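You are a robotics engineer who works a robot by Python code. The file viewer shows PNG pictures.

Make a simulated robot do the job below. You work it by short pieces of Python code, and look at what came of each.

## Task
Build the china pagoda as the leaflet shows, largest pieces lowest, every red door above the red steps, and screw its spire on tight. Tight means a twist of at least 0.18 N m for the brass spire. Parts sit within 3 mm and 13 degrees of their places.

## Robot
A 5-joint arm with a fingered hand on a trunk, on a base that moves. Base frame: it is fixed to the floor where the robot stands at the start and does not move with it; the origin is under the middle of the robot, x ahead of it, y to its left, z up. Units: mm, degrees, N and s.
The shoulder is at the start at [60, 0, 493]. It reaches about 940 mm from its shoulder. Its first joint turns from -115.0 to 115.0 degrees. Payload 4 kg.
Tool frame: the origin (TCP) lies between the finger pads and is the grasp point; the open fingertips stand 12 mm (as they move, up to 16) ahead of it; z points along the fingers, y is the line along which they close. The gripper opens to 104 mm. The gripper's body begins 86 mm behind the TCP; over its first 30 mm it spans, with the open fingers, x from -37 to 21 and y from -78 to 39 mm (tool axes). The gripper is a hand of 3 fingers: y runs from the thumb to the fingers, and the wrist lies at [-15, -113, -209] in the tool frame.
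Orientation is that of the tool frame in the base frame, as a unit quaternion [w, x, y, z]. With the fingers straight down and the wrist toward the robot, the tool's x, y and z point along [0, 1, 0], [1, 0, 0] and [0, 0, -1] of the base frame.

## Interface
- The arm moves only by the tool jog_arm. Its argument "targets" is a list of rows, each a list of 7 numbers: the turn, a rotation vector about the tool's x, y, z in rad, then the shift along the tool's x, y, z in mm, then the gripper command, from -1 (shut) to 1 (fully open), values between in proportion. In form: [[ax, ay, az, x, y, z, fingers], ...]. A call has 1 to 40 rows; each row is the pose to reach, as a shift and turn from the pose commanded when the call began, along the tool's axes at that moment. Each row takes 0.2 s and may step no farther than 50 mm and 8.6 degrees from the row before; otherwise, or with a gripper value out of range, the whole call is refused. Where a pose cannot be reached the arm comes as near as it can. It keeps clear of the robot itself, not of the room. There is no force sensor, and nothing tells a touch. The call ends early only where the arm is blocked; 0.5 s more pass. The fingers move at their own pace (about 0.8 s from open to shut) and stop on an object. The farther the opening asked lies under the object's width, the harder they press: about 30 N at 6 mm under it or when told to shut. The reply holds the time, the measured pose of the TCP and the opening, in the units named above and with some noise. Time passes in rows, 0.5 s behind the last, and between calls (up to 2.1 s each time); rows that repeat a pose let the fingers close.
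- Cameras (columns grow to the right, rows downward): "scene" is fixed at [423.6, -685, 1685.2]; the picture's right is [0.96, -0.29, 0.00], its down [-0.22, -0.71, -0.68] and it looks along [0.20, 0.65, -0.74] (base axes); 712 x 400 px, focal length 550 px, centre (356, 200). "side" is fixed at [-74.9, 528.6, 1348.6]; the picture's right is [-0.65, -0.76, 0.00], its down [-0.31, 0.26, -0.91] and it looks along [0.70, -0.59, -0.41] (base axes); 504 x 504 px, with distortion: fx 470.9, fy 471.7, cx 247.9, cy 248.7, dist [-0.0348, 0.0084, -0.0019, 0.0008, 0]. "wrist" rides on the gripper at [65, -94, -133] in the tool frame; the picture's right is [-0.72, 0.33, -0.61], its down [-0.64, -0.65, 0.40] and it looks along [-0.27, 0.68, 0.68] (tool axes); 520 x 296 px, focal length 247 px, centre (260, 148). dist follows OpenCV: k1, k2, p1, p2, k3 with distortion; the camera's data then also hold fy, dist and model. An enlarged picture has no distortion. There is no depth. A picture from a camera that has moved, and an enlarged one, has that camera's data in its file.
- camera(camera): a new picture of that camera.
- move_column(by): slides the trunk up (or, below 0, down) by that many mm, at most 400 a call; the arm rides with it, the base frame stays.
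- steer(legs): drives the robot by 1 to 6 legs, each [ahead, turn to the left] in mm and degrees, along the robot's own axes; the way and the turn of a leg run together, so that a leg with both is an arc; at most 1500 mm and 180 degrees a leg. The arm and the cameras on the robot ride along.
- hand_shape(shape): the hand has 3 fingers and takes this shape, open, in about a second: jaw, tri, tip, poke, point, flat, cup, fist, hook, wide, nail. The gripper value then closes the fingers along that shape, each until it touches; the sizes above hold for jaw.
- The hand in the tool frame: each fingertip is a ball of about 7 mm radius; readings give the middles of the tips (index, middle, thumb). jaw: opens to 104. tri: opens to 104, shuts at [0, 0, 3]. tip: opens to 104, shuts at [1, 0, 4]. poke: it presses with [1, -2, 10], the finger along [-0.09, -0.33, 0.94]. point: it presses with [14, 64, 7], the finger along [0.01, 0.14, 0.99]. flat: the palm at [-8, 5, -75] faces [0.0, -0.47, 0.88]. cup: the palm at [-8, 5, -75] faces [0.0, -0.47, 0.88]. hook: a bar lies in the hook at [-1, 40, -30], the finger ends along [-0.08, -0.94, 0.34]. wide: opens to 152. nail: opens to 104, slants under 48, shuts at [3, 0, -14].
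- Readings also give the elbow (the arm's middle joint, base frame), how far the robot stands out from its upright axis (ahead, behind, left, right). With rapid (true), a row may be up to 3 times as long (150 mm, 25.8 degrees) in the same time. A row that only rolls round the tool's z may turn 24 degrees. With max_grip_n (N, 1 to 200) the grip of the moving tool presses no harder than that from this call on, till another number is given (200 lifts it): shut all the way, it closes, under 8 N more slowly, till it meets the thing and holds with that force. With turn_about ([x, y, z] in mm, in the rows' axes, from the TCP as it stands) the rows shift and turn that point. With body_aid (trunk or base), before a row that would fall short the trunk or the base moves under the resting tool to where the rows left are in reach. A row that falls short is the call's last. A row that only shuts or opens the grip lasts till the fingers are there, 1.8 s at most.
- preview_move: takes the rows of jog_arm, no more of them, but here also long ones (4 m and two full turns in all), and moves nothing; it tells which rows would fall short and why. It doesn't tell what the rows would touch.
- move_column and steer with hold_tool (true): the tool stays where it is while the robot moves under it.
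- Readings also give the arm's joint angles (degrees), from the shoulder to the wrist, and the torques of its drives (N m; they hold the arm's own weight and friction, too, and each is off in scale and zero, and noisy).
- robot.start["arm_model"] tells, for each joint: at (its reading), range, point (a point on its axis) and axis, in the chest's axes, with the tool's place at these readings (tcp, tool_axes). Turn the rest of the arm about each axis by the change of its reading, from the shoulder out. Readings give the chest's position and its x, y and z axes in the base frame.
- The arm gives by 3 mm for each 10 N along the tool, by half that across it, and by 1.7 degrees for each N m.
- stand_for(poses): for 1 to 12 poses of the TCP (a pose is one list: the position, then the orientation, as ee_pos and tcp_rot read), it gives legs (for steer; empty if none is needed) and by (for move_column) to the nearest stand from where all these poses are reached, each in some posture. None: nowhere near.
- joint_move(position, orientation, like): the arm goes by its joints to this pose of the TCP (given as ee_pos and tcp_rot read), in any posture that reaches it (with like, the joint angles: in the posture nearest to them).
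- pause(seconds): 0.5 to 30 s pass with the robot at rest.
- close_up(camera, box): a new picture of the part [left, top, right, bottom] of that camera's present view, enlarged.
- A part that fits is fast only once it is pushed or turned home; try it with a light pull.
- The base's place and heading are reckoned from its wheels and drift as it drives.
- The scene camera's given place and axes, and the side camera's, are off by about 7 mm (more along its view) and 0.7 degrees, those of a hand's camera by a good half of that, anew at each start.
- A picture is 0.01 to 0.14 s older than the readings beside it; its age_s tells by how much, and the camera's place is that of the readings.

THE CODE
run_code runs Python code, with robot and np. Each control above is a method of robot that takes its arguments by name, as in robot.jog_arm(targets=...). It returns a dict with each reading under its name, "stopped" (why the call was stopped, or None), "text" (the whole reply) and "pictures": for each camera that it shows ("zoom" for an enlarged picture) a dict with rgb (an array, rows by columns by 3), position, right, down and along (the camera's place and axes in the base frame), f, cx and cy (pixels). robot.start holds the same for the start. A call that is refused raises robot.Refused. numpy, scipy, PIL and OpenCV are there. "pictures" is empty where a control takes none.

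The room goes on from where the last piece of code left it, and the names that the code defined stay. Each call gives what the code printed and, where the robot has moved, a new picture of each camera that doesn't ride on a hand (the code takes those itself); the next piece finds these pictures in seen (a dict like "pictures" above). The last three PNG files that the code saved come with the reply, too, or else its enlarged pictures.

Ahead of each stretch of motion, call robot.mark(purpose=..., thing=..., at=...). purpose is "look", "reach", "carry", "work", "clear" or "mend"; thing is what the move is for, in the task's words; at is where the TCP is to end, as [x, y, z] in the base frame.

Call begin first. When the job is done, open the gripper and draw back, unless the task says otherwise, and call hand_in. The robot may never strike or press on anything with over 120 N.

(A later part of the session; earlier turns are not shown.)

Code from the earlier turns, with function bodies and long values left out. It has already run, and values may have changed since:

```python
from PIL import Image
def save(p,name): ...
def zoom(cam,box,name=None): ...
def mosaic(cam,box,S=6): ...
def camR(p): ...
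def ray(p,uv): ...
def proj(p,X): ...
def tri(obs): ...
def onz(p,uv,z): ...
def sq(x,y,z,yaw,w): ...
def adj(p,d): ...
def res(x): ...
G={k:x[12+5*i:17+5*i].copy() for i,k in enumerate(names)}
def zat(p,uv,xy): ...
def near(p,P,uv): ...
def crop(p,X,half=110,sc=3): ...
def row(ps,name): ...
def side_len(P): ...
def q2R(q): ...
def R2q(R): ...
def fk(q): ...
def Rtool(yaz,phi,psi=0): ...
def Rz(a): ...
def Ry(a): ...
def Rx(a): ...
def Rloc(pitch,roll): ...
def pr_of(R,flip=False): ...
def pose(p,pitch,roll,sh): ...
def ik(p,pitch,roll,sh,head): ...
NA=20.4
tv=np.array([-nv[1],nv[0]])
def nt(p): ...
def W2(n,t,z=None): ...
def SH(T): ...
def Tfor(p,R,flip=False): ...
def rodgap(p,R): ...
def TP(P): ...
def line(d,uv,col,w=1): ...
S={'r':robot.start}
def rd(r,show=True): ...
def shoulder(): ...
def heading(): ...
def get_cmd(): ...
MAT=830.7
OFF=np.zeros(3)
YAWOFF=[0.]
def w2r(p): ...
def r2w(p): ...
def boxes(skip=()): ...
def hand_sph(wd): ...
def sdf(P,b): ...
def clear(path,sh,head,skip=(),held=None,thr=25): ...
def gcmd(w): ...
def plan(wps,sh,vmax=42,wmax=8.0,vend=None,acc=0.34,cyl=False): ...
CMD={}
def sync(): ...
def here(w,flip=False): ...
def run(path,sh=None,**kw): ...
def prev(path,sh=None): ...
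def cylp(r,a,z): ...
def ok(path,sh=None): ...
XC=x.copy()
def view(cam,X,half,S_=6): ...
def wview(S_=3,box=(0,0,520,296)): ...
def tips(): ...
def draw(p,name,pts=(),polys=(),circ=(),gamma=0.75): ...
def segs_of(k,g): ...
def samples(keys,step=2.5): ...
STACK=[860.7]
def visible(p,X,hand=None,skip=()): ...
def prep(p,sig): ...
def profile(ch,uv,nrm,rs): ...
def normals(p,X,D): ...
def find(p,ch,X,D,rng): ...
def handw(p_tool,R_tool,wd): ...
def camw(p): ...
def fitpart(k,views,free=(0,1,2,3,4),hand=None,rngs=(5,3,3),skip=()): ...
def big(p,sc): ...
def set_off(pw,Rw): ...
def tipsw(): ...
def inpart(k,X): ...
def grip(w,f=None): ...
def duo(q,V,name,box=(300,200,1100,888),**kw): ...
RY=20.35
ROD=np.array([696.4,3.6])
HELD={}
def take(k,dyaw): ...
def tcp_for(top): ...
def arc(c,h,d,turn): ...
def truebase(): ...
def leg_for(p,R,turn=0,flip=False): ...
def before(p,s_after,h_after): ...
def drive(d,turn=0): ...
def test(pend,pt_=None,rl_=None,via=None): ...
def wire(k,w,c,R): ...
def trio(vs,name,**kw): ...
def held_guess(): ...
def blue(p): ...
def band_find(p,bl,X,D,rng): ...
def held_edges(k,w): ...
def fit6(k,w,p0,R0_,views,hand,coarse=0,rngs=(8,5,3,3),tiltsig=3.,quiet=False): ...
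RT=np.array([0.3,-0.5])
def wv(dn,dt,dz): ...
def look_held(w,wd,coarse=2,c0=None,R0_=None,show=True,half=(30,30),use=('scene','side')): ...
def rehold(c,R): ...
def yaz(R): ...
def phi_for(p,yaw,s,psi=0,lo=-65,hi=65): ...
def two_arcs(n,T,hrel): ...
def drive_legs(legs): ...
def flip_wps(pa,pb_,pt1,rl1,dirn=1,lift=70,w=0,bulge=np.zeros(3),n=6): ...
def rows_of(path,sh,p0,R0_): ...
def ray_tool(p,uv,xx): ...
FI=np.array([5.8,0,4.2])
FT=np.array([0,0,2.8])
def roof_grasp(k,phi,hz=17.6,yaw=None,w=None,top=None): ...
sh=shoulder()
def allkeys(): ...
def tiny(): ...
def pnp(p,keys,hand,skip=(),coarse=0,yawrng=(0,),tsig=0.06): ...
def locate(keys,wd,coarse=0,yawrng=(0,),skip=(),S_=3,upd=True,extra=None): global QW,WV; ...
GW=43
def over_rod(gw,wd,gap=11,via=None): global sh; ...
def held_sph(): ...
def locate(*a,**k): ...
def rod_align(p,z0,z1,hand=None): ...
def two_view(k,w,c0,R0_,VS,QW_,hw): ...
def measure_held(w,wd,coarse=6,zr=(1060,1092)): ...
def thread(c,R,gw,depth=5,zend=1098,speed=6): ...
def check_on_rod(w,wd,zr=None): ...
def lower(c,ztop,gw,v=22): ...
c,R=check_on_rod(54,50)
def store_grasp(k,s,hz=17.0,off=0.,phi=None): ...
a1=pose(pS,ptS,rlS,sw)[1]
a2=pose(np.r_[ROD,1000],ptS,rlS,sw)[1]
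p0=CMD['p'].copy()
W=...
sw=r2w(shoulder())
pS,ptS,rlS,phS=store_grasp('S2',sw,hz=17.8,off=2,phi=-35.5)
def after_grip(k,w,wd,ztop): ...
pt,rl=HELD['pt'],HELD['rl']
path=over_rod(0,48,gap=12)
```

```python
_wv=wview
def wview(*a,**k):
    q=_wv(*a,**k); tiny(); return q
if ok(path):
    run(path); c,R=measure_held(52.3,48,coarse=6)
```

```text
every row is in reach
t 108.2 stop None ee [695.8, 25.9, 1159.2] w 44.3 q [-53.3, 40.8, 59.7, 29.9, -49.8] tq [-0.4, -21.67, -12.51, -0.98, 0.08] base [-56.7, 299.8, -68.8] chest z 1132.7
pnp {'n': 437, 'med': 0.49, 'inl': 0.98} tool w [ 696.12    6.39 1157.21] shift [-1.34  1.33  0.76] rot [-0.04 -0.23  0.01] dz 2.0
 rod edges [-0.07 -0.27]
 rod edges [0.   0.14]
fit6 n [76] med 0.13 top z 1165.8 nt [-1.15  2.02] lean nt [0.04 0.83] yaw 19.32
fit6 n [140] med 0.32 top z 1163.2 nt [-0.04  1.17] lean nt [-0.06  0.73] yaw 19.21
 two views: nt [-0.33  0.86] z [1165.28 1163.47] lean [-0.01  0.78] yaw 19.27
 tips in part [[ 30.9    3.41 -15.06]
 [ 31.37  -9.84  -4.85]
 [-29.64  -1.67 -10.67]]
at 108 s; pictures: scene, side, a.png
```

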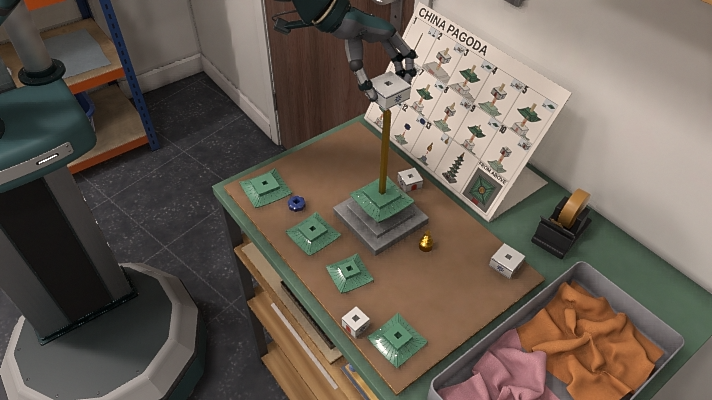

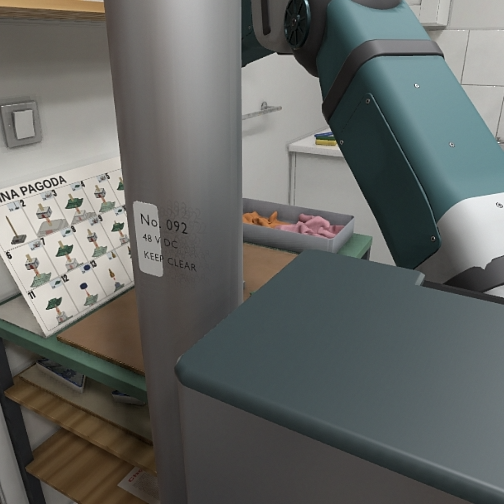

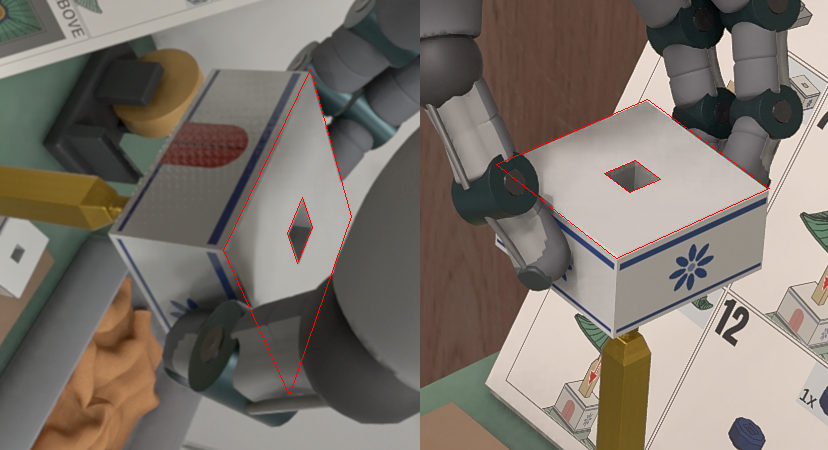

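```python
def put(c,R,w,wd,gw,ztop,depth,zend=1100):
    thread(c,R,gw,depth=depth,zend=zend); zexp=held_guess()[0][2]
    cw,Rw_=check_on_rod(w,wd)
    if abs(cw[2]-zexp)>2.5: print('NOT FREE'); return None
    cw[:2]=held_guess()[0][:2]; rehold(cw,Rw_); lower(cw,ztop,gw)
    return check_on_rod(w,wd)
c[2]=1165.5
res_=put(c,R,52.3,48,0,936.3,13,zend=1106)
```

```text
shift [ 0.62 -1.18]
t 110.9 stop None ee [698.6, 24.5, 1100.3] w 44.2 q [-53.2, 43.2, 65.2, 22.2, -49.8] tq [0.54, -21.56, -11.97, -1.29, 0.03] base [-56.7, 299.9, -68.8] chest z 1132.7
pnp {'n': 473, 'med': 0.5, 'inl': 0.96} tool w [ 697.59    4.93 1097.77] shift [ 0.48 -0.57  0.06] rot [-0.05 -0.23  0.  ] dz 2.0
 hand off [ 0.22 -0.59]
fit6 n [70] med 0.10 top z 1106.3 nt [-0.13  0.39] lean nt [-0.09  0.07] yaw 19.27
fit6 n [107] med 0.15 top z 1102.1 nt [2.77 1.43] lean nt [-0.32  0.26] yaw 19.02
 expected z 1106.0 tips in part [[ 30.86   3.06 -15.13]
 [ 31.36 -10.04  -4.74]
 [-29.69  -1.28 -11.63]]
t 113.4 stop None ee [698.1, 24.3, 929.8] w 43.9 q [-53.3, 55.9, 71.1, 3.4, -49.8] tq [0.02, -22.45, -9.44, -0.74, 0.01] base [-56.7, 299.8, -68.8] chest z 1132.8
pnp {'n': 309, 'med': 0.49, 'inl': 0.94} tool w [698.26   5.03 927.79] shift [ 1.14 -0.48  0.11] rot [ 0.06 -0.08 -0.11] dz 1.9
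 hand off [ 0.89 -0.76]
fit6 n [76] med 0.14 top z 936.4 nt [ 0.23 -0.13] lean nt [ 0.1  -0.13] yaw 19.39
fit6 n [97] med 0.28 top z 936.0 nt [ 0.01 -1.29] lean nt [0.44 0.76] yaw 19.47
 expected z 936.3 tips in part [[ 31.2    3.28 -15.09]
 [ 30.64 -10.5   -5.82]
 [-30.96  -1.41 -11.14]]
at 113 s; pictures: scene, side, a.png
```

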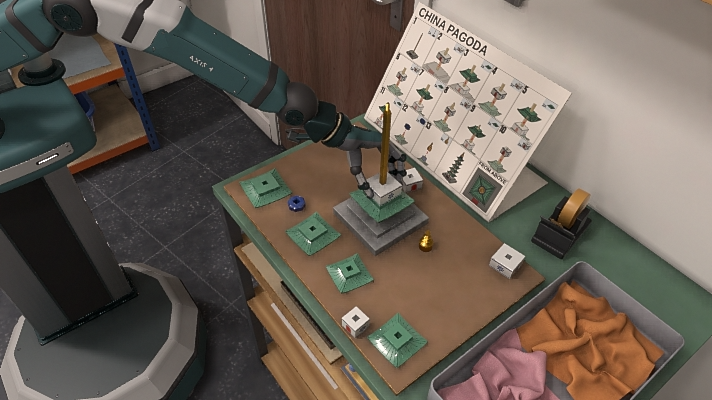

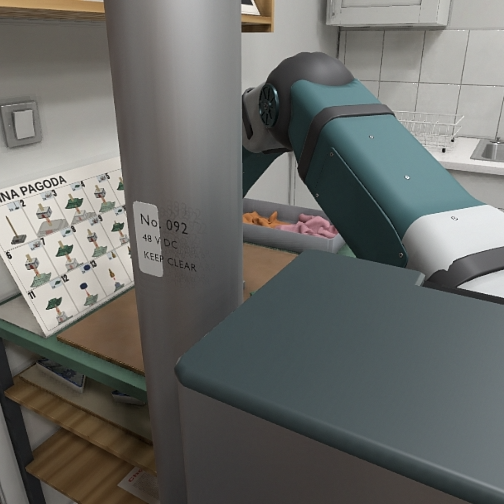

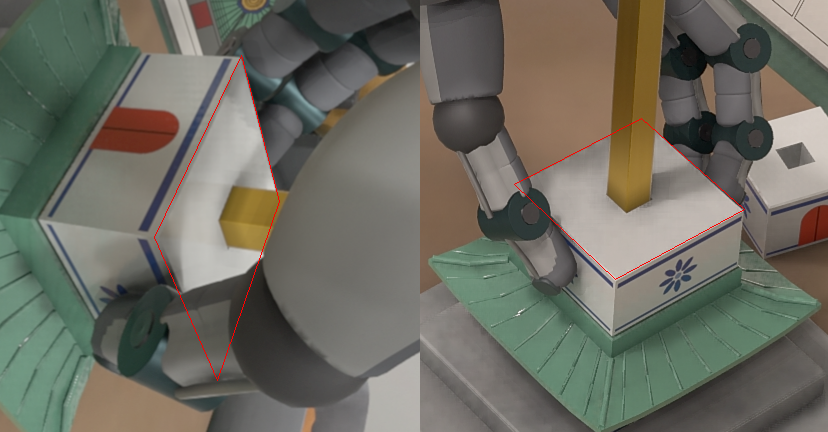

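```python
def placed(k,ztop,w):
    G[k]=np.array([*ROD,ztop,RY,w]); STACK[0]=ztop
def retreat_to(pb,ptn,rln,wopen,wn,w0,extra=()):
    pt,rl=HELD['pt'],HELD['rl']; p0=CMD['p'].copy()
    W=[[*p0,pt,rl,wopen],[*(p0+wv(0,10,22)),pt,rl,wopen,18],[*(p0+wv(-20,48,42)),pt,rl,wopen]]+list(extra)+[[*pb,ptn,rln,wn]]
    path=np.vstack([[*p0,pt,rl,wopen-4],[*p0,pt,rl,wopen],plan(W,sh)]); clear(path,sh,heading(),thr=25); return path
placed('S2',936.0,52.3)
locate(allkeys(),48)
pR,RR=roof_grasp('R2',-35); _,ptR,rlR=pr_of(RR)
d,s2,h2=leg_for(pR,RR,0); pb=before(pR+[0,0,62],s2,h2); print(nt(r2w(pb)))
c_,h_=arc(*truebase(),d,0); foot=np.array([[*(c_+Rz(h_)[:2,:2]@v),0] for v in ([-286,326],[-286,-326],[286,-326])]); print(foot,proj(adj(robot.start['pictures']['scene'],XC[:6]),foot))
path=retreat_to(pb,ptR,rlR,64,62,0,extra=[[*w2r(W2(-100,40,960)),ptR,rlR,62]])
robot.mark(purpose='clear',thing='second storey',at=[float(v) for v in pb])
if ok(path):
    run(path)
    robot.mark(purpose='reach',thing='second roof',at=[float(v) for v in w2r(pR)])
    drive(d,0); sh=shoulder(); locate(allkeys(),62,coarse=12,yawrng=(-1,0,1)); print('base',nt(truebase()[0]),truebase()[1]-NA)
    Rg=Rz(-YAWOFF[0])@pose(w2r(pR),ptR,rlR,sh)[0]; print('misalign',yaz(Rg)-yaz(RR)); print(inpart('R2',tipsw()))
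```

```text
pnp {'n': 369, 'med': 0.51, 'inl': 0.85} tool w [698.34   4.88 927.21] shift [ 1.23 -0.62 -0.47] rot [ 0.03 -0.22 -0.1 ] dz 2.5
leg -205.7 0 shoulder nt [-586.45  689.44] head -91.2 q [-45.  51. 102. -25. -46.] D 497
[-148.73    6.36]
[[ 100.13  879.5     0.  ]
 [-515.43  664.57    0.  ]
 [-326.87  124.55    0.  ]] [[158.15 226.98]
 [-19.73 311.06]
 [ 23.71 449.1 ]]
rows 11 clear {'R1': (10.4, 0, 0), 'R1e': (17.6, 1, 0), 'S2': (1.6, 0, 19), 'rod': (17.7, 0, 27)}
 q min [-55.  38.  71. -19. -50. 485.] max [-45.  56. 104.   4. -46. 608.]
every row is in reach
t 116.7 stop None ee [557.1, -28.6, 914.6] w 63.9 q [-45.2, 42.2, 104.0, -18.9, -45.9] tq [0.26, -18.82, -8.0, -1.0, 0.02] base [-56.7, 299.9, -68.8] chest z 1132.8
t 118.5 stop None ee [480.3, 164.9, 915.6] w 63.9 q [-45.2, 42.2, 103.9, -18.9, -46.0] tq [0.14, -18.95, -8.08, -0.97, 0.08] base [-136.3, 495.1, -68.8] chest z 1132.2
pnp {'n': 202, 'med': 0.27, 'inl': 0.91} tool w [485.33 150.83 913.51] shift [-1.65 -1.13  1.2 ] rot [-0.05 -0.15  0.11] dz 1.9
base [-588.   747.5] -90.96672931134168
misalign 0.280124192732945
[[ 36.36  -1.39  77.61]
 [ 34.65 -14.46  88.8 ]
 [-41.04  -0.88  76.91]]
at 119 s; pictures: scene, side, a.png
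```

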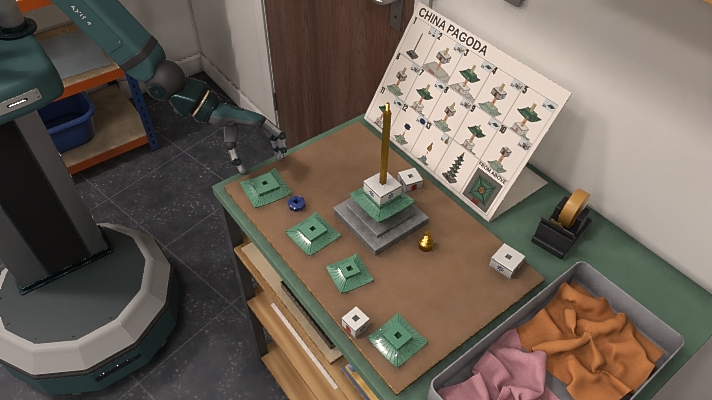

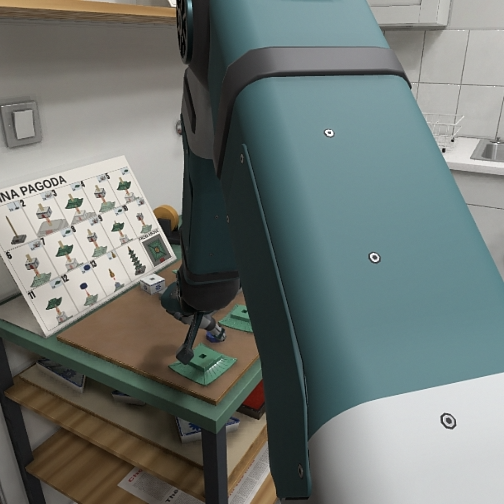

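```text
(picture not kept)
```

```python
def pick_roof(k,pR,ptR,rlR,w0,force=10,under=10):
    w=G[k][4]; wo=w+10
    pg=w2r(pR+[0,0,-0.3])
    path=plan([here(w0),[*(pg+[0,0,16]),ptR,rlR,wo,26],[*pg,ptR,rlR,wo,9]],sh); clear(path,sh,heading(),thr=12); run(path)
    locate(allkeys(),wo); F=np.array([FI+[0,w/2+5,0],FT-[0,w/2+5,0]]); T_=inpart(k,S['pw']+F@S['Rw'].T); print('contacts',T_)
    e=np.array([-T_[:,0].mean(),-T_[:,1].mean(),17.3-T_[:,2].mean()])
    if abs(e[2])>0.8 or np.abs(e[:2]).max()>1.6:
        print('correct',e); run(np.array([[*(CMD['p']+Rz(YAWOFF[0]+G[k][3])@e),ptR,rlR,wo]]))
    grip(w-under,force); print(S['r']['fingertips'])
    after_grip(k,w,w-5,G[k][2]); return w-under
GW=pick_roof('R2',pR,ptR,rlR,62)
VS=view('scene',G['R2'][:3],(30,26)); u=proj(QW,G['R2'][:3]).astype(int)
duo(QW,VS,'a.png',box=(u[0]-250,u[1]-200,u[0]+170,u[1]+200),circ=tipsw(),polys=[sq(*G['R2'])])
```

```text
rows 5 clear {'R2': (5.1, 4, 0), 'R2e': (3.3, 4, 18), 'mat': (10.5, 4, 18)}
 q min [-45.  44. 102. -24. -46. 488.] max [-45.  50. 104. -20. -46. 497.]
t 119.9 stop None ee [483.6, 166.3, 853.5] w 58.5 q [-45.3, 50.6, 101.4, -24.6, -45.9] tq [-0.27, -19.59, -7.63, -1.01, 0.07] base [-136.3, 495.0, -68.8] chest z 1132.4
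pnp {'n': 137, 'med': 0.5, 'inl': 0.93} tool w [486.85 151.26 852.18] shift [-0.12 -0.69 -0.34] rot [ 0.02 -0.02  0.09] dz 2.2
contacts [[ 29.13  -0.37  16.88]
 [-29.69  -0.82  17.05]]
t 120.8 stop None ee [483.4, 166.4, 853.8] w 44.3 q [-45.3, 50.5, 101.4, -24.6, -45.9] tq [0.06, -20.1, -7.33, -0.95, 0.06] base [-136.3, 495.0, -68.8] chest z 1132.4
[[6.2, 28.9, 3.9], [-10.5, 27.9, 2.5], [-0.3, -30.5, 3.3]]
pnp {'n': 86, 'med': 0.23, 'inl': 0.88} tool w [487.14 151.07 852.29] shift [ 0.29 -0.19  0.11] rot [-0.01 -0.01 -0.07] dz 2.1
fit6 n [97, 75] med 0.28 top z 850.4 nt [-144.86  212.42] lean nt [0.83 0.82] yaw 13.52
[[ 29.71  -0.14  16.98]
 [ 27.15 -12.99  27.48]
 [-30.03  -1.47  16.84]]
at 121 s; pictures: scene, side, a.png
```

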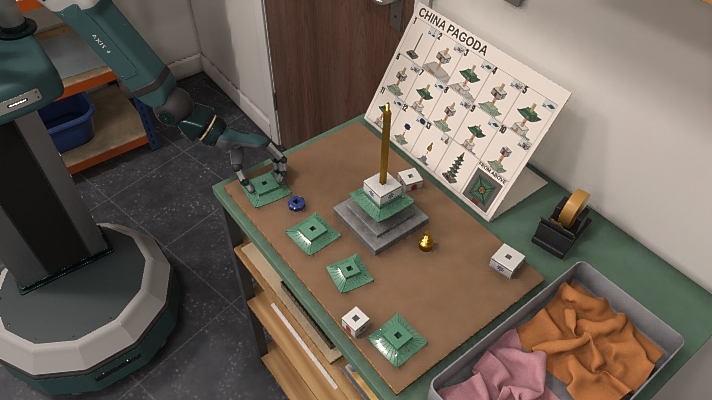

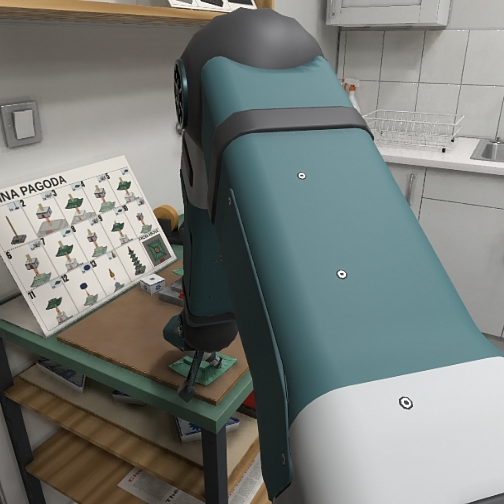

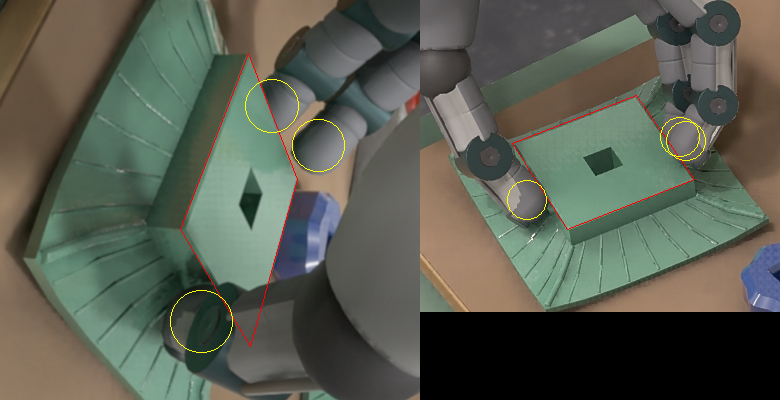

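```python
def carry_drive(gw,wd,gap=14,turn=0,lift=26):
    global sh
    pt,rl=HELD['pt'],HELD['rl']; ptop=tcp_for([*W2(*RT),1126+HELD['h']+gap])
    d,s2,h2=leg_for(ptop,HELD['Rp'],turn); s2[2]-=OFF[2]; pb=before(ptop,s2,h2); p0=CMD['p'].copy(); dv=pb-p0
    path=plan([here(gw),[*(p0+[0,0,lift]),pt,rl,gw,12],[*(p0+dv*[.35,.35,.55]),pt,rl,gw],[*pb,pt,rl,gw]],sh,vmax=36)
    p2=path.copy(); p2[:,5]=wd; clear(p2,sh,heading(),held=HELD['pts']); print('pre nt',nt(r2w(pb)))
    return path,d
take('R2',RY-G['R2'][3]); HELD['h']=20
robot.mark(purpose='carry',thing='second roof',at=[float(v) for v in w2r(tcp_for([*ROD,956]))])
path,d=carry_drive(GW,44)
if ok(path):
    run(path); cc,RRr=look_held(48.4,44,coarse=3,use=('scene',),show=False)
    if abs(cc[2]-held_guess()[0][2])<6:
        drive(d,0); sh=shoulder(); c,R=measure_held(48.4,44,coarse=12)
```

```text
held [ 2.22 -0.52  1.06] az -25.195536332452075 -> -18.362278530282055
leg 194.1 0 shoulder nt [-591.41  492.77] head -90.9 q [-52.  41.  60.  26. -46.] D 638
rows 13 clear {'held-L': (16.0, 0), 'mat': (21.2, 0, 0), 'held-mat': (10.9, 0)}
 q min [-52.  35.  60. -23. -46. 490.] max [-45.  49. 103.  27. -46. 639.]
pre nt [  3.79 192.36]
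every row is in reach
t 123.9 stop None ee [628.0, 205.9, 1164.5] w 42.1 q [-52.3, 41.0, 59.8, 26.5, -45.9] tq [-0.41, -21.4, -12.7, -1.23, 0.07] base [-136.3, 495.0, -68.8] chest z 1132.3
fit6 n [94] med 0.35 top z 1154.3 nt [  8.07 200.55] lean nt [ 0.64 -1.73] yaw 20.72
t 126.1 stop None ee [700.0, 20.7, 1163.1] w 41.8 q [-52.3, 41.0, 59.9, 26.3, -45.9] tq [-0.13, -21.87, -12.76, -1.15, 0.05] base [-57.6, 308.3, -68.9] chest z 1132.4
pnp {'n': 357, 'med': 0.5, 'inl': 0.94} tool w [ 698.94    2.15 1161.84] shift [ 1.4  -0.03 -0.33] rot [-0.05 -0.07 -0.14] dz 1.5
 rod edges [-0.07 -0.33]
 rod edges [0.07 0.22]
fit6 n [79] med 0.15 top z 1158.5 nt [ 3.27 -2.78] lean nt [0.28 0.03] yaw 20.30
fit6 n [98] med 0.37 top z 1158.2 nt [ 1.29 -1.46] lean nt [ 0.11 -2.59] yaw 22.18
 two views: nt [ 1.9  -0.78] z [1159.47 1157.59] lean [ 0.18 -1.28] yaw 21.24
 tips in part [[ 26.83   1.44  -1.34]
 [ 24.07 -12.49   9.14]
 [-30.29   1.11  -1.41]]
at 126 s; pictures: scene, side, a.png
```

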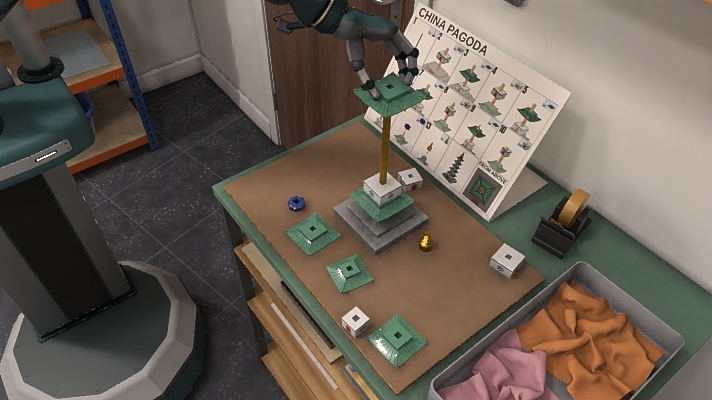

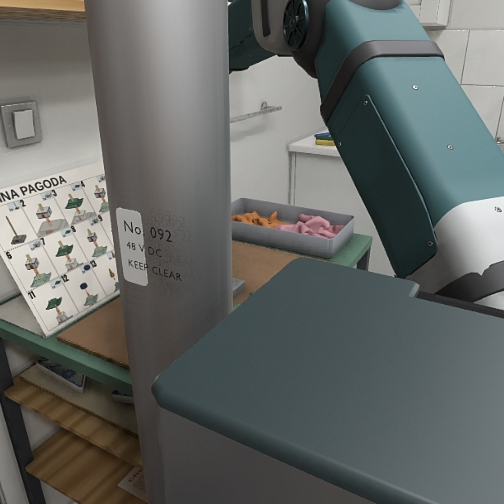

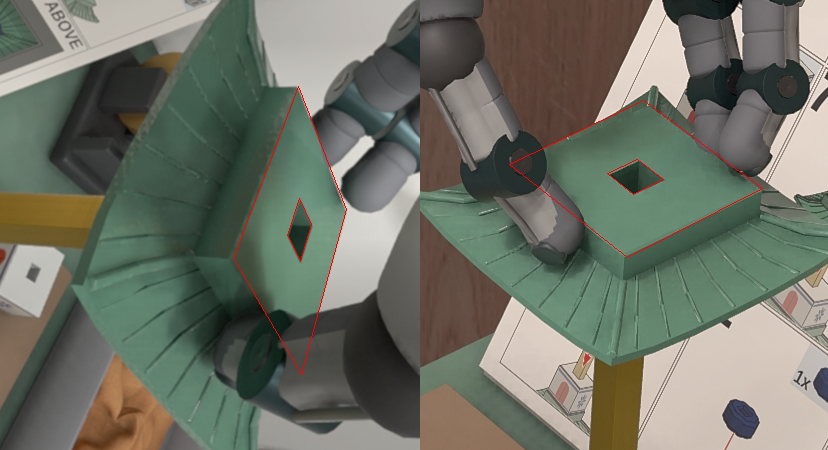

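```python
c[2]=1159.3
res_=put(c,R,48.4,44,GW,956.6,8)
```

```text
shift [-1.58  0.1 ]
t 128.7 stop None ee [699.0, 22.0, 1103.7] w 41.4 q [-52.3, 42.8, 66.5, 17.9, -45.9] tq [-0.19, -22.28, -12.48, -1.19, 0.03] base [-57.6, 308.3, -68.9] chest z 1132.4
pnp {'n': 349, 'med': 0.53, 'inl': 0.87} tool w [ 698.27    2.06 1102.1 ] shift [ 0.84  0.37 -0.44] rot [ 0.09 -0.08 -0.23] dz 1.9
 hand off [ 0.94 -0.1 ]
fit6 n [59] med 0.15 top z 1099.3 nt [ 1.75 -1.59] lean nt [1.62 0.09] yaw 19.79
fit6 n [104] med 0.35 top z 1105.4 nt [-5.22 -6.68] lean nt [ 2.2  -2.98] yaw 22.50
 expected z 1100.0 tips in part [[ 27.89   0.69  -1.33]
 [ 24.99 -13.28   9.05]
 [-29.22   0.02  -2.59]]
t 131.1 stop None ee [698.9, 20.9, 962.1] w 41.0 q [-52.2, 53.2, 72.0, 2.0, -45.9] tq [-0.17, -22.87, -11.34, -1.28, 0.03] base [-57.6, 308.3, -68.9] chest z 1132.4
pnp {'n': 301, 'med': 0.49, 'inl': 0.97} tool w [697.74   1.57 959.97] shift [ 0.31 -0.12  0.14] rot [ 0.04 -0.08 -0.17] dz 1.3
 hand off [ 0.27 -0.37]
fit6 n [71] med 0.15 top z 957.2 nt [ 1.17 -1.18] lean nt [ 0.92 -2.72] yaw 19.54
fit6 n [70] med 0.16 top z 945.1 nt [8.76 7.74] lean nt [-0.93 -2.12] yaw 19.84
 expected z 956.6 tips in part [[ 27.79   0.07  -1.72]
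 [ 22.9  -13.08   9.27]
 [-29.25  -1.1   -3.13]]
at 131 s; pictures: scene, side, a.png
```

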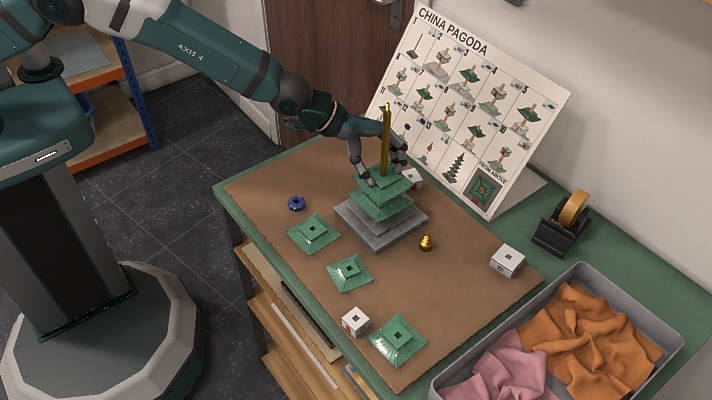

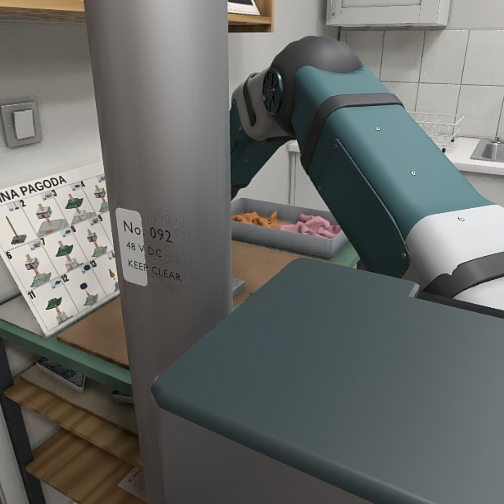

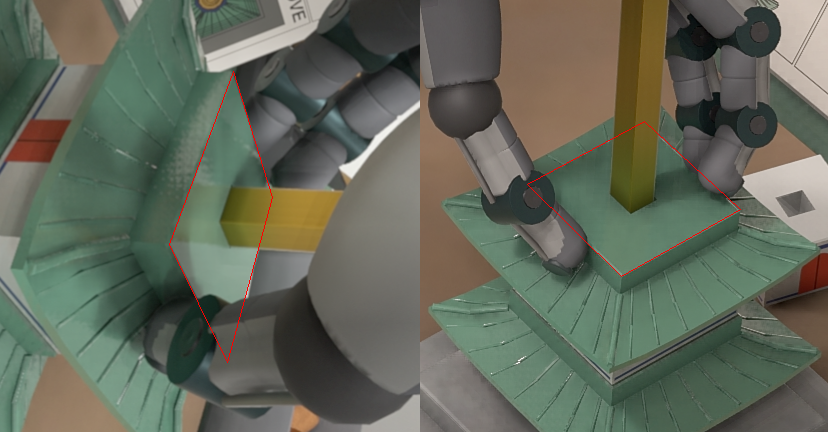

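```python
pt,rl=HELD['pt'],HELD['rl']; run(np.array([[*(CMD['p']-[0,0,1.2]),pt,rl,GW]]))
placed('R2',956.2,48.4)
pR3,RR3=roof_grasp('R3',-35); d3,s3,_=leg_for(pR3,RR3,0)
phS=phi_for(np.r_[ROD,1000]+5*tv[0]*np.array([1,0,0])+5*tv[1]*np.array([0,1,0]),RY,s3); print('phi S3',phS)
pS,ptS,rlS,_=store_grasp('S3',None,hz=17.5,off=5,phi=phS); RS=Rtool(G['S3'][3],phS)
d,s2,h2=leg_for(pS,RS,0); pb=w2r(W2(-115,150,985))
path=retreat_to(pb,ptS,rlS,58,60,GW)
robot.mark(purpose='clear',thing='second roof',at=[float(v) for v in pb])
if ok(path):
    run(path)
    robot.mark(purpose='reach',thing='third storey',at=[float(v) for v in w2r(pS)])
    drive(d,0); sh=shoulder(); locate(allkeys(),60,coarse=14,yawrng=(-1,0,1)); print('base',nt(truebase()[0]),truebase()[1]-NA)
    Rg=Rz(-YAWOFF[0])@pose(w2r(pS),ptS,rlS,sh)[0]; print('misalign',yaz(Rg)-yaz(RS))
    path=plan([here(60),[*w2r(pS+wv(-70,-5,85)),ptS,rlS,60],[*w2r(pS+[0,0,40]),ptS,rlS,62]],sh); clear(path,sh,heading(),thr=40)
    draw(QW,None,polys=[sq(*G[k]) for k in G if k[0] in 'SRBU']).resize((780,444)).save('a.png')
```

```text
t 131.5 stop None ee [697.9, 21.4, 960.8] w 41.0 q [-52.2, 53.3, 72.0, 1.9, -45.9] tq [-0.33, -21.9, -10.35, -1.07, 0.06] base [-57.7, 308.3, -68.9] chest z 1132.4
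leg 96.6 0 shoulder nt [-592.28  396.36] head -91.1 q [-55.  44. 118. -35. -46.] D 423
phi S3 -28.564819279997117
leg 424.6 0 shoulder nt [-598.55   68.41] head -91.1 q [-69.  68.  59.   7. -42.] D 640
rows 10 clear {'S2': (12.9, 0, 18), 'R2': (2.3, 0, 18), 'R2e': (3.3, 1, 18), 'rod': (12.8, 0, 27)}
 q min [-57.  26.  72.  -5. -46. 446.] max [-52.  53. 113.   3. -42. 605.]
every row is in reach
t 134.8 stop None ee [531.6, 117.4, 986.3] w 59.3 q [-56.5, 26.1, 113.1, -4.8, -42.3] tq [-0.39, -14.78, -8.89, -0.88, 0.0] base [-57.6, 308.3, -68.9] chest z 1132.4
t 137.2 stop None ee [687.5, -284.8, 984.8] w 59.3 q [-56.5, 26.2, 113.0, -4.7, -42.2] tq [-0.85, -15.5, -8.82, -0.79, 0.05] base [99.4, -87.9, -69.0] chest z 1132.3
pnp {'n': 168, 'med': 0.49, 'inl': 0.84} tool w [ 677.35 -298.51  984.17] shift [ 0.66 -1.91 -0.83] rot [0.   0.05 0.06] dz 1.9
base [-596.58  125.49] -91.08503255627329
misalign 0.17704545862146404
rows 9 clear {'S3': (22.2, 8, 0)}
 q min [-69.  27.  62.  -4. -42. 452.] max [-57.  63. 112.  10. -42. 633.]
at 137 s; pictures: scene, side, a.png
```

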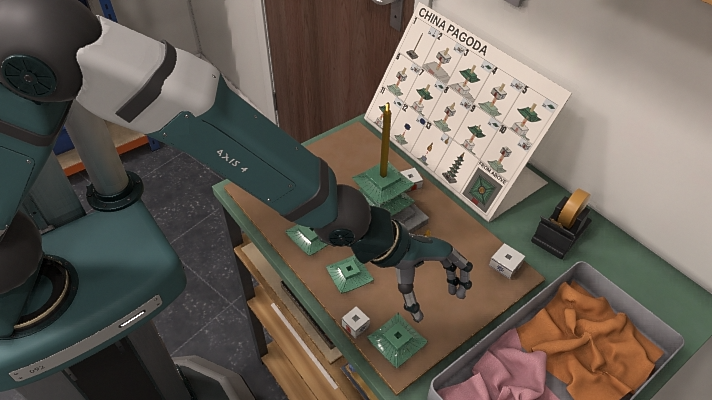

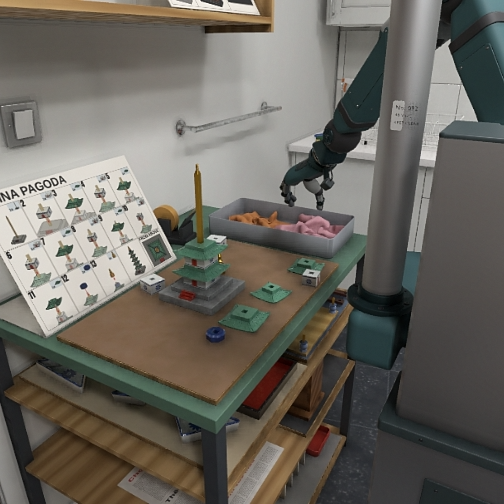

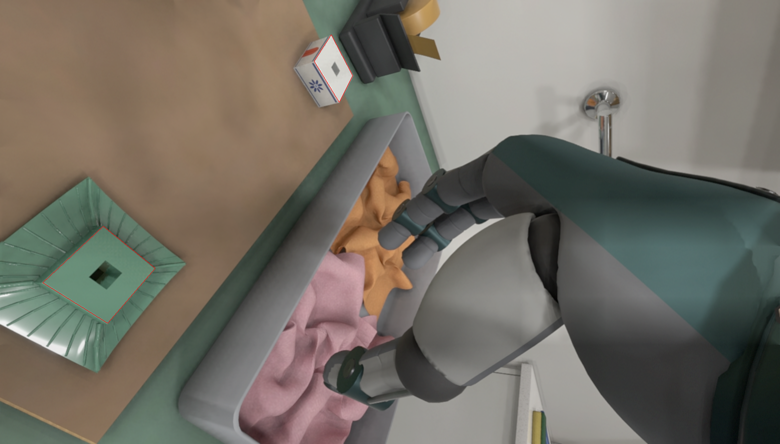

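```python
def pick_store(k,pS,ptS,rlS,path,wo,force=12,coarse=3):
    w=G[k][4]
    run(path); locate(allkeys(),wo,coarse=coarse); print(inpart(k,tipsw()))
    path=plan([here(wo),[*w2r(pS+[0,0,18]),ptS,rlS,wo,24],[*w2r(pS),ptS,rlS,wo,12]],sh); clear(path,sh,heading(),thr=12)
    run(path); grip(0,force); print(S['r']['fingertips']); after_grip(k,w,w-5,857.1)
if ok(path):
    pick_store('S3',pS,ptS,rlS,path,62)
    VS=view('scene',G['S3'][:3],(30,26)); u=proj(QW,G['S3'][:3]).astype(int)
    duo(QW,VS,'a.png',box=(u[0]-250,u[1]-200,u[0]+170,u[1]+200),circ=tipsw(),polys=[sq(*G['S3'])])
    take('S3',RY-G['S3'][3]); HELD['h']=27; path,d=carry_drive(0,42)
```

```text
every row is in reach
t 139.5 stop None ee [894.6, -151.7, 888.9] w 61.2 q [-69.4, 63.5, 61.1, 10.0, -42.1] tq [-0.5, -24.1, -10.29, -0.9, 0.07] base [99.6, -88.3, -69.0] chest z 1133.4
pnp {'n': 84, 'med': 0.55, 'inl': 0.73} tool w [ 887.38 -172.01  887.09] shift [ 0.89  0.68 -1.11] rot [ 0.    0.05 -0.1 ] dz 3.0
[[ 38.01   8.51  50.11]
 [ 39.83  -6.55  57.99]
 [-36.48   3.3   53.46]]
rows 4 clear {'S3': (7.9, 3, 0), 'mat': (4.6, 3, 0)}
 q min [-69.  64.  61.   7. -42. 634.] max [-69.  67.  62.   9. -42. 637.]
t 140.9 stop None ee [892.1, -151.7, 850.0] w 61.0 q [-69.4, 67.4, 60.2, 7.0, -42.1] tq [-0.19, -23.84, -9.64, -0.87, 0.04] base [99.6, -88.4, -69.0] chest z 1133.4
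t 142.3 stop None ee [892.0, -151.8, 849.6] w 41.4 q [-69.4, 67.5, 60.2, 7.0, -42.2] tq [-0.24, -24.13, -10.84, -0.98, 0.06] base [99.6, -88.3, -69.0] chest z 1133.3
[[6.6, 26.0, 2.8], [-11.3, 27.5, 4.3], [-0.4, -28.2, 2.3]]
pnp {'n': 0, 'med': nan, 'inl': nan} tool w [ 886.48 -172.69  848.2 ] shift [0. 0. 0.] rot [-0.  0.  0.] dz 3.0
fit6 n [94, 67] med 0.37 top z 858.2 nt [ 114.21 -237.34] lean nt [ 0.24 -0.  ] yaw 29.77
[[ 29.33  10.43  11.96]
 [ 31.17  -6.05  19.03]
 [-24.74   3.32  15.62]]
held [-8.9  -3.54 -5.29] az -1.3910207071259602 -> -10.815395700734651
leg -312.3 0 shoulder nt [-590.52  379.59] head -91.2 q [-60.  31.  74.  30. -42.] D 600
rows 13 clear {'mat': (15.2, 0, 0), 'held-mat': (10.6, 0)}
 q min [-69.  31.  61.   7. -42. 601.] max [-60.  66.  74.  30. -42. 635.]
pre nt [  -2.76 -307.42]
at 142 s; pictures: scene, side, a.png
```

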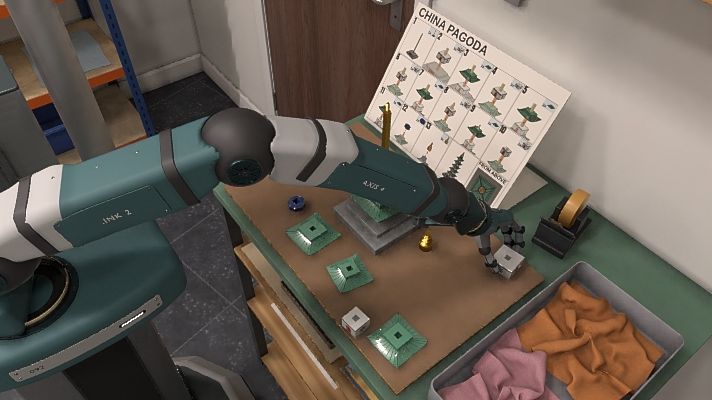

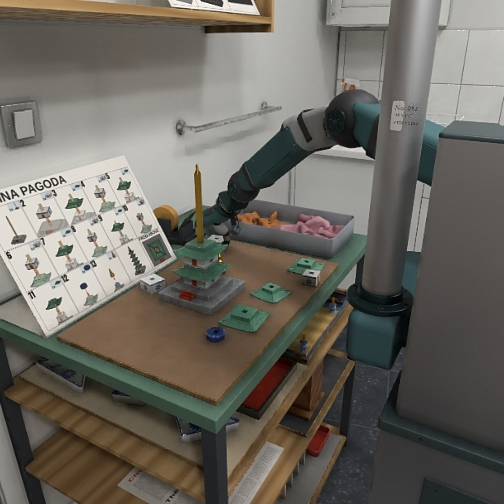

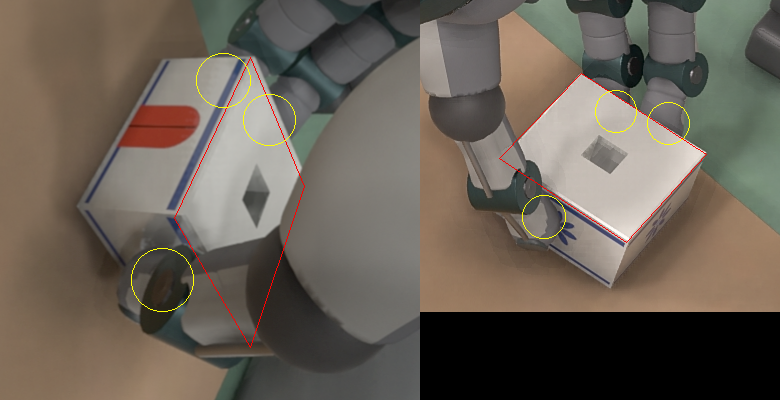

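```python
def inhand(k,w,wd,g):
    hw=handw(S['pw'],S['Rw'],wd); cw,Rw_=fit6(k,w,g[:3],Rz(g[3]),[QW],hw,coarse=3)
    VS=view('scene',g[:3],(30,28)); G[k]=g.copy(); n=fitpart(k,[VS],free=(0,1,3),hand=hw,rngs=(8,4,3)); print('scene',n,G[k])
    dy=G[k][3]-np.degrees(np.arctan2(Rw_[1,0],Rw_[0,0])); pw=G[k][:3]+Rz(dy)@(S['pw']-cw); Rw=Rz(dy)@Rz(-YAWOFF[0])@CMD['R']
    print('hand moved by',pw-S['pw'],dy); return pw,Rw,dy
g=HELD['g'].copy(); pw,Rw,dy=inhand('S3',46.2,42,g)
set_off(pw,Rz(-dy*.5)@Rw); S['pw']=pw; G['S3'][3]-=dy*.5
take('S3',RY-G['S3'][3]); HELD['h']=27; path,d=carry_drive(0,42)
robot.mark(purpose='carry',thing='third storey',at=[float(v) for v in w2r(tcp_for([*ROD,983.5]))])
if ok(path):
    run(path); drive(d,0); sh=shoulder(); c,R=measure_held(46.2,42,coarse=14)
```

```text
fit6 n [58] med 0.08 top z 856.8 nt [ 117.07 -238.42] lean nt [-0.94 -0.63] yaw 31.67
scene (79, 0.29) [ 886.68 -178.47  857.1    30.17   46.23]
hand moved by [-2.39  0.66  0.3 ] -1.4986350206995773
held [-10.14  -1.01  -4.27] az -2.1403382174757475 -> -12.711344127371728
leg -325.2 0 shoulder nt [-584.05  403.09] head -91.9 q [-59.  32.  72.  30. -42.] D 605
rows 13 clear {'mat': (15.6, 0, 0), 'held-mat': (10.8, 0)}
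 q min [-69.  32.  61.   7. -42. 604.] max [-59.  66.  72.  31. -42. 635.]
pre nt [  -9.61 -318.67]
every row is in reach
t 145.3 stop None ee [811.3, -280.6, 1162.0] w 40.9 q [-58.8, 31.9, 72.0, 30.4, -41.9] tq [0.21, -18.96, -12.5, -0.87, 0.04] base [99.6, -88.3, -69.0] chest z 1133.4
t 147.7 stop None ee [693.2, 23.4, 1160.4] w 41.3 q [-58.8, 32.0, 72.0, 30.4, -42.0] tq [0.13, -19.5, -12.35, -0.96, 0.01] base [-21.7, 218.2, -69.2] chest z 1134.7
pnp {'n': 368, 'med': 0.49, 'inl': 0.99} tool w [ 693.05    9.26 1158.58] shift [-2.44 -0.78  0.18] rot [-0.03 -0.12  0.65] dz 1.6
 rod edges [ 0.   -0.21]
 rod edges [0.14 0.22]
fit6 n [60] med 0.16 top z 1167.2 nt [-2.55 -0.4 ] lean nt [-1.04 -1.35] yaw 20.70
fit6 n [140] med 0.36 top z 1166.2 nt [-2.71 -2.12] lean nt [-0.4  -1.02] yaw 19.91
 two views: nt [-1.93 -1.25] z [1166.65 1165.36] lean [-0.72 -1.18] yaw 20.30
 tips in part [[ 27.13  10.81 -14.81]
 [ 28.44  -5.67  -6.37]
 [-27.05   5.32 -10.17]]
at 148 s; pictures: scene, side, a.png
```

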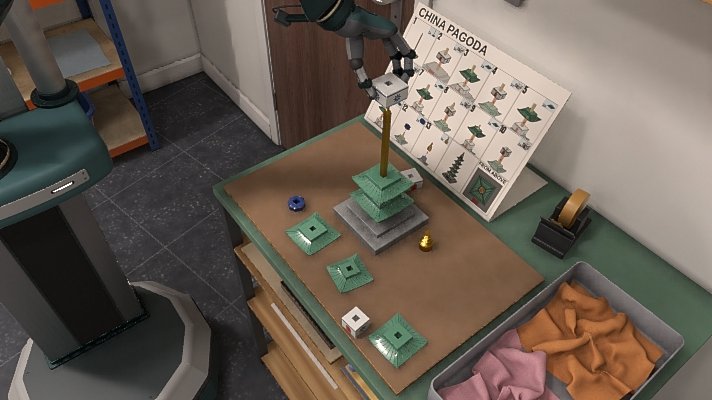

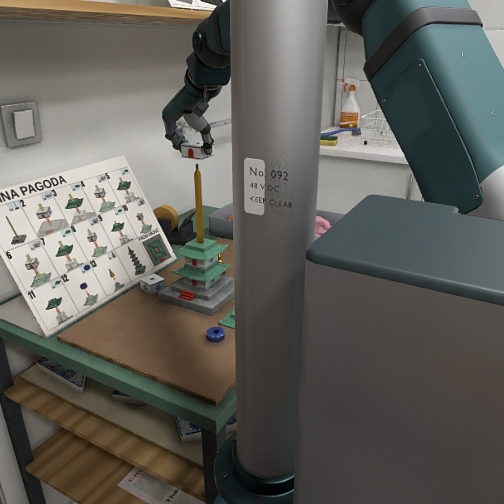

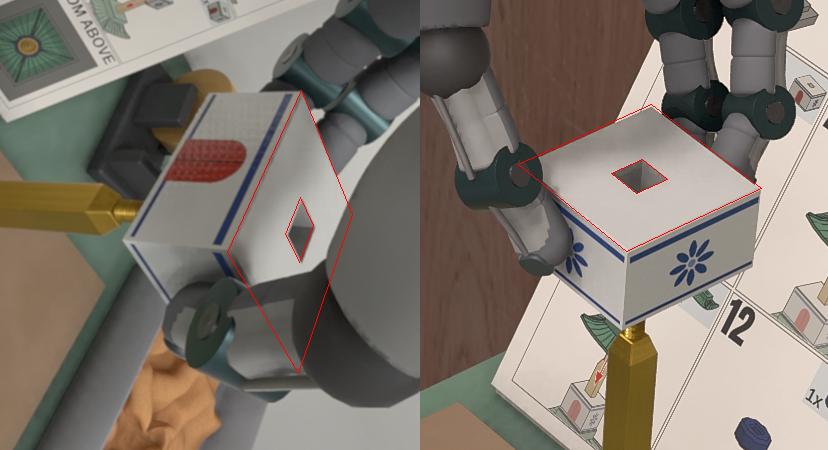

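```python
c[2]=1166.7; rehold(c,R); pt,rl=HELD['pt'],HELD['rl']; e=RT-nt(c); p0=CMD['p']+wv(e[0],e[1],0)
clear(np.array([[*(p0-[0,0,dz]),pt,rl,42] for dz in range(40,184,12)]),sh,heading())
res_=put(c,R,46.2,42,0,983.4,13,zend=1106)
```

```text
rows 12 clear {'rod': (13.6, 7, 27), 'R2': (17.9, 11, 0)}
 q min [-59.  34.  76.   8. -42. 569.] max [-59.  43.  83.  25. -42. 594.]
shift [2.07 0.48]
t 150.4 stop None ee [696.0, 25.2, 1099.8] w 41.3 q [-59.0, 34.7, 77.7, 22.1, -41.9] tq [-0.09, -20.04, -11.98, -0.92, 0.07] base [-21.7, 218.1, -69.2] chest z 1134.6
pnp {'n': 393, 'med': 0.27, 'inl': 0.98} tool w [ 694.88   10.49 1097.4 ] shift [ 0.06  0.06 -0.48] rot [ 0.11 -0.23 -0.05] dz 2.1
 hand off [-0.08 -0.32]
fit6 n [57] med 0.21 top z 1108.6 nt [-2.53  3.13] lean nt [ 2.06 -1.05] yaw 17.12
fit6 n [108] med 0.20 top z 1103.3 nt [1.5  0.72] lean nt [-0.51 -0.96] yaw 20.17
 expected z 1106.0 tips in part [[ 29.6    9.81 -15.72]
 [ 31.53  -6.63  -7.32]
 [-24.28   0.77 -14.04]]
NOT FREE
at 150 s; pictures: scene, side, a.png
```

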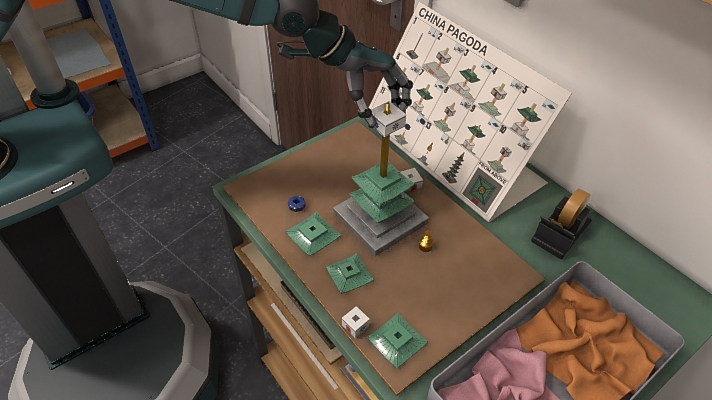

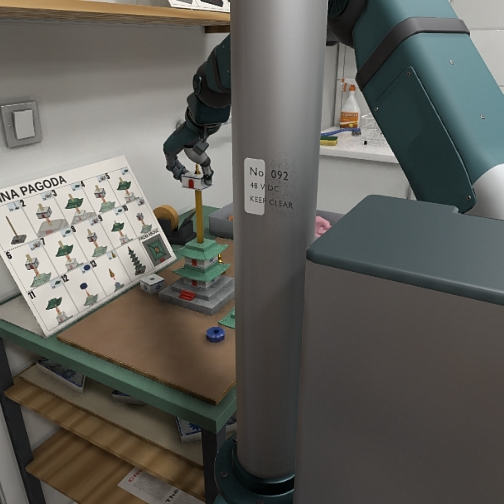

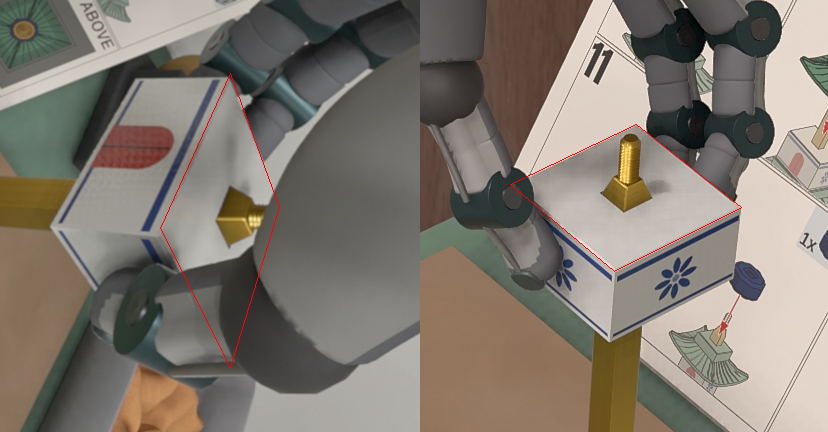

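```python
def check_on_rod(w,wd):
    k=HELD['k']; c0,R0_,pw,Rw=held_guess(); VS=view('scene',c0-[0,0,10],(34,36)); hw=handw(pw,Rw,wd)
    locate(allkeys(),wd,extra=held_sph(),upd=False); print(' hand off',nt(S['pw']+S['Rw']@HELD['t'])-RT)
    out=[]
    for p in (QW,VS):
        G[k]=np.array([*W2(*RT*(c0[2]-860)/260),c0[2],RY,w]); n=fitpart(k,[p],free=(2,3),hand=hw,rngs=(7,4,3)); out.append(G.pop(k))
    print(' expected z %.1f'%c0[2],'wrist z,yaw',out[0][2:4],'scene z,yaw',out[1][2:4])
    cw=np.r_[c0[:2],out[0][2]]; u=proj(QW,cw).astype(int)
    i1=draw(QW,None,polys=[sq(*out[0])]).crop((u[0]-230,u[1]-216,u[0]+190,u[1]+216)); i2=draw(VS,None,polys=[sq(*out[1])])
    im=Image.new('RGB',(828,432)); im.paste(i1,(0,0)); im.paste(i2,(420,0)); im.save('a.png')
    return cw,R0_
lower(held_guess()[0],983.4,0); c,R=check_on_rod(46.2,42)
```

```text
t 152.4 stop None ee [695.4, 25.0, 977.4] w 41.1 q [-58.9, 43.6, 83.4, 7.4, -41.9] tq [1.33, -21.12, -10.73, -1.21, -0.07] base [-21.7, 218.1, -69.2] chest z 1134.7
pnp {'n': 323, 'med': 0.48, 'inl': 0.91} tool w [695.67  10.57 976.13] shift [0.84 0.14 0.86] rot [-0.06 -0.17 -0.2 ] dz 0.7
 hand off [ 0.68 -0.5 ]
 expected z 983.4 wrist z,yaw [982.88  20.65] scene z,yaw [984.07  20.09]
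at 152 s; pictures: scene, side, a.png
```

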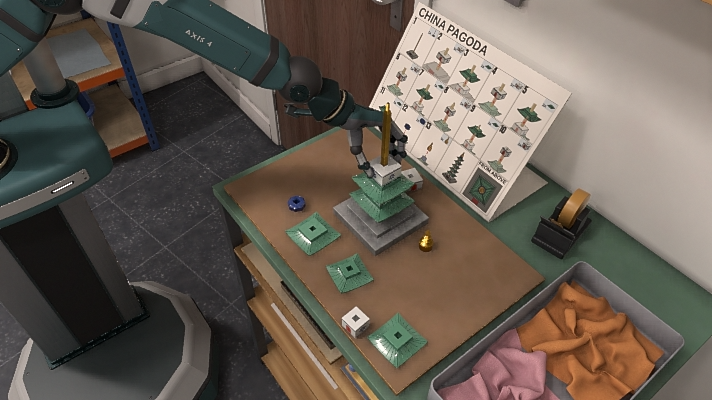

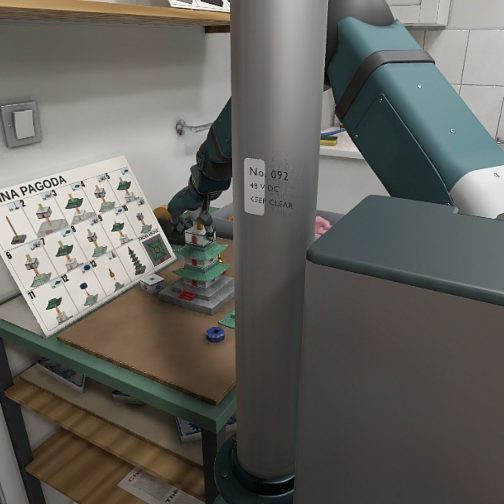

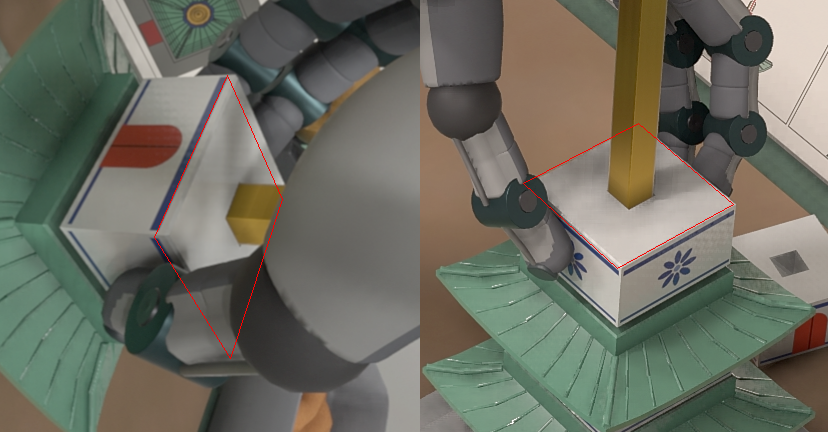

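```python
VD=view('side',[*ROD,950],(24,30)); VS=view('scene',[*ROD,965],(26,30))
hw=handw(S['pw'],S['Rw'],42); c,R=fit6('S3',46.2,np.r_[ROD,985],Rz(RY),[VS,VD],hw,coarse=1)
g=G.pop('S2'); fit6('S2',52.3,g[:3],Rz(g[3]),[VD],None,coarse=1); G['S2']=g
o=G['R2'].copy(); fitpart('R2',[VS,VD],free=(2,3),hand=np.vstack([hw,[[*ROD,972,22]]])); print(G['R2']); G['R2']=o
trio([big(VS,2),big(VD,2)],'a.png')
```

```text
fit6 n [102, 83] med 0.40 top z 985.9 nt [ 0.03 -1.69] lean nt [-0.31 -0.6 ] yaw 20.29
fit6 n [55] med 0.03 top z 939.9 nt [-4.47  5.9 ] lean nt [0.08 0.2 ] yaw 19.20
[696.4    3.6  957.28  21.41  48.4 ]
at 152 s; pictures: a.png
```

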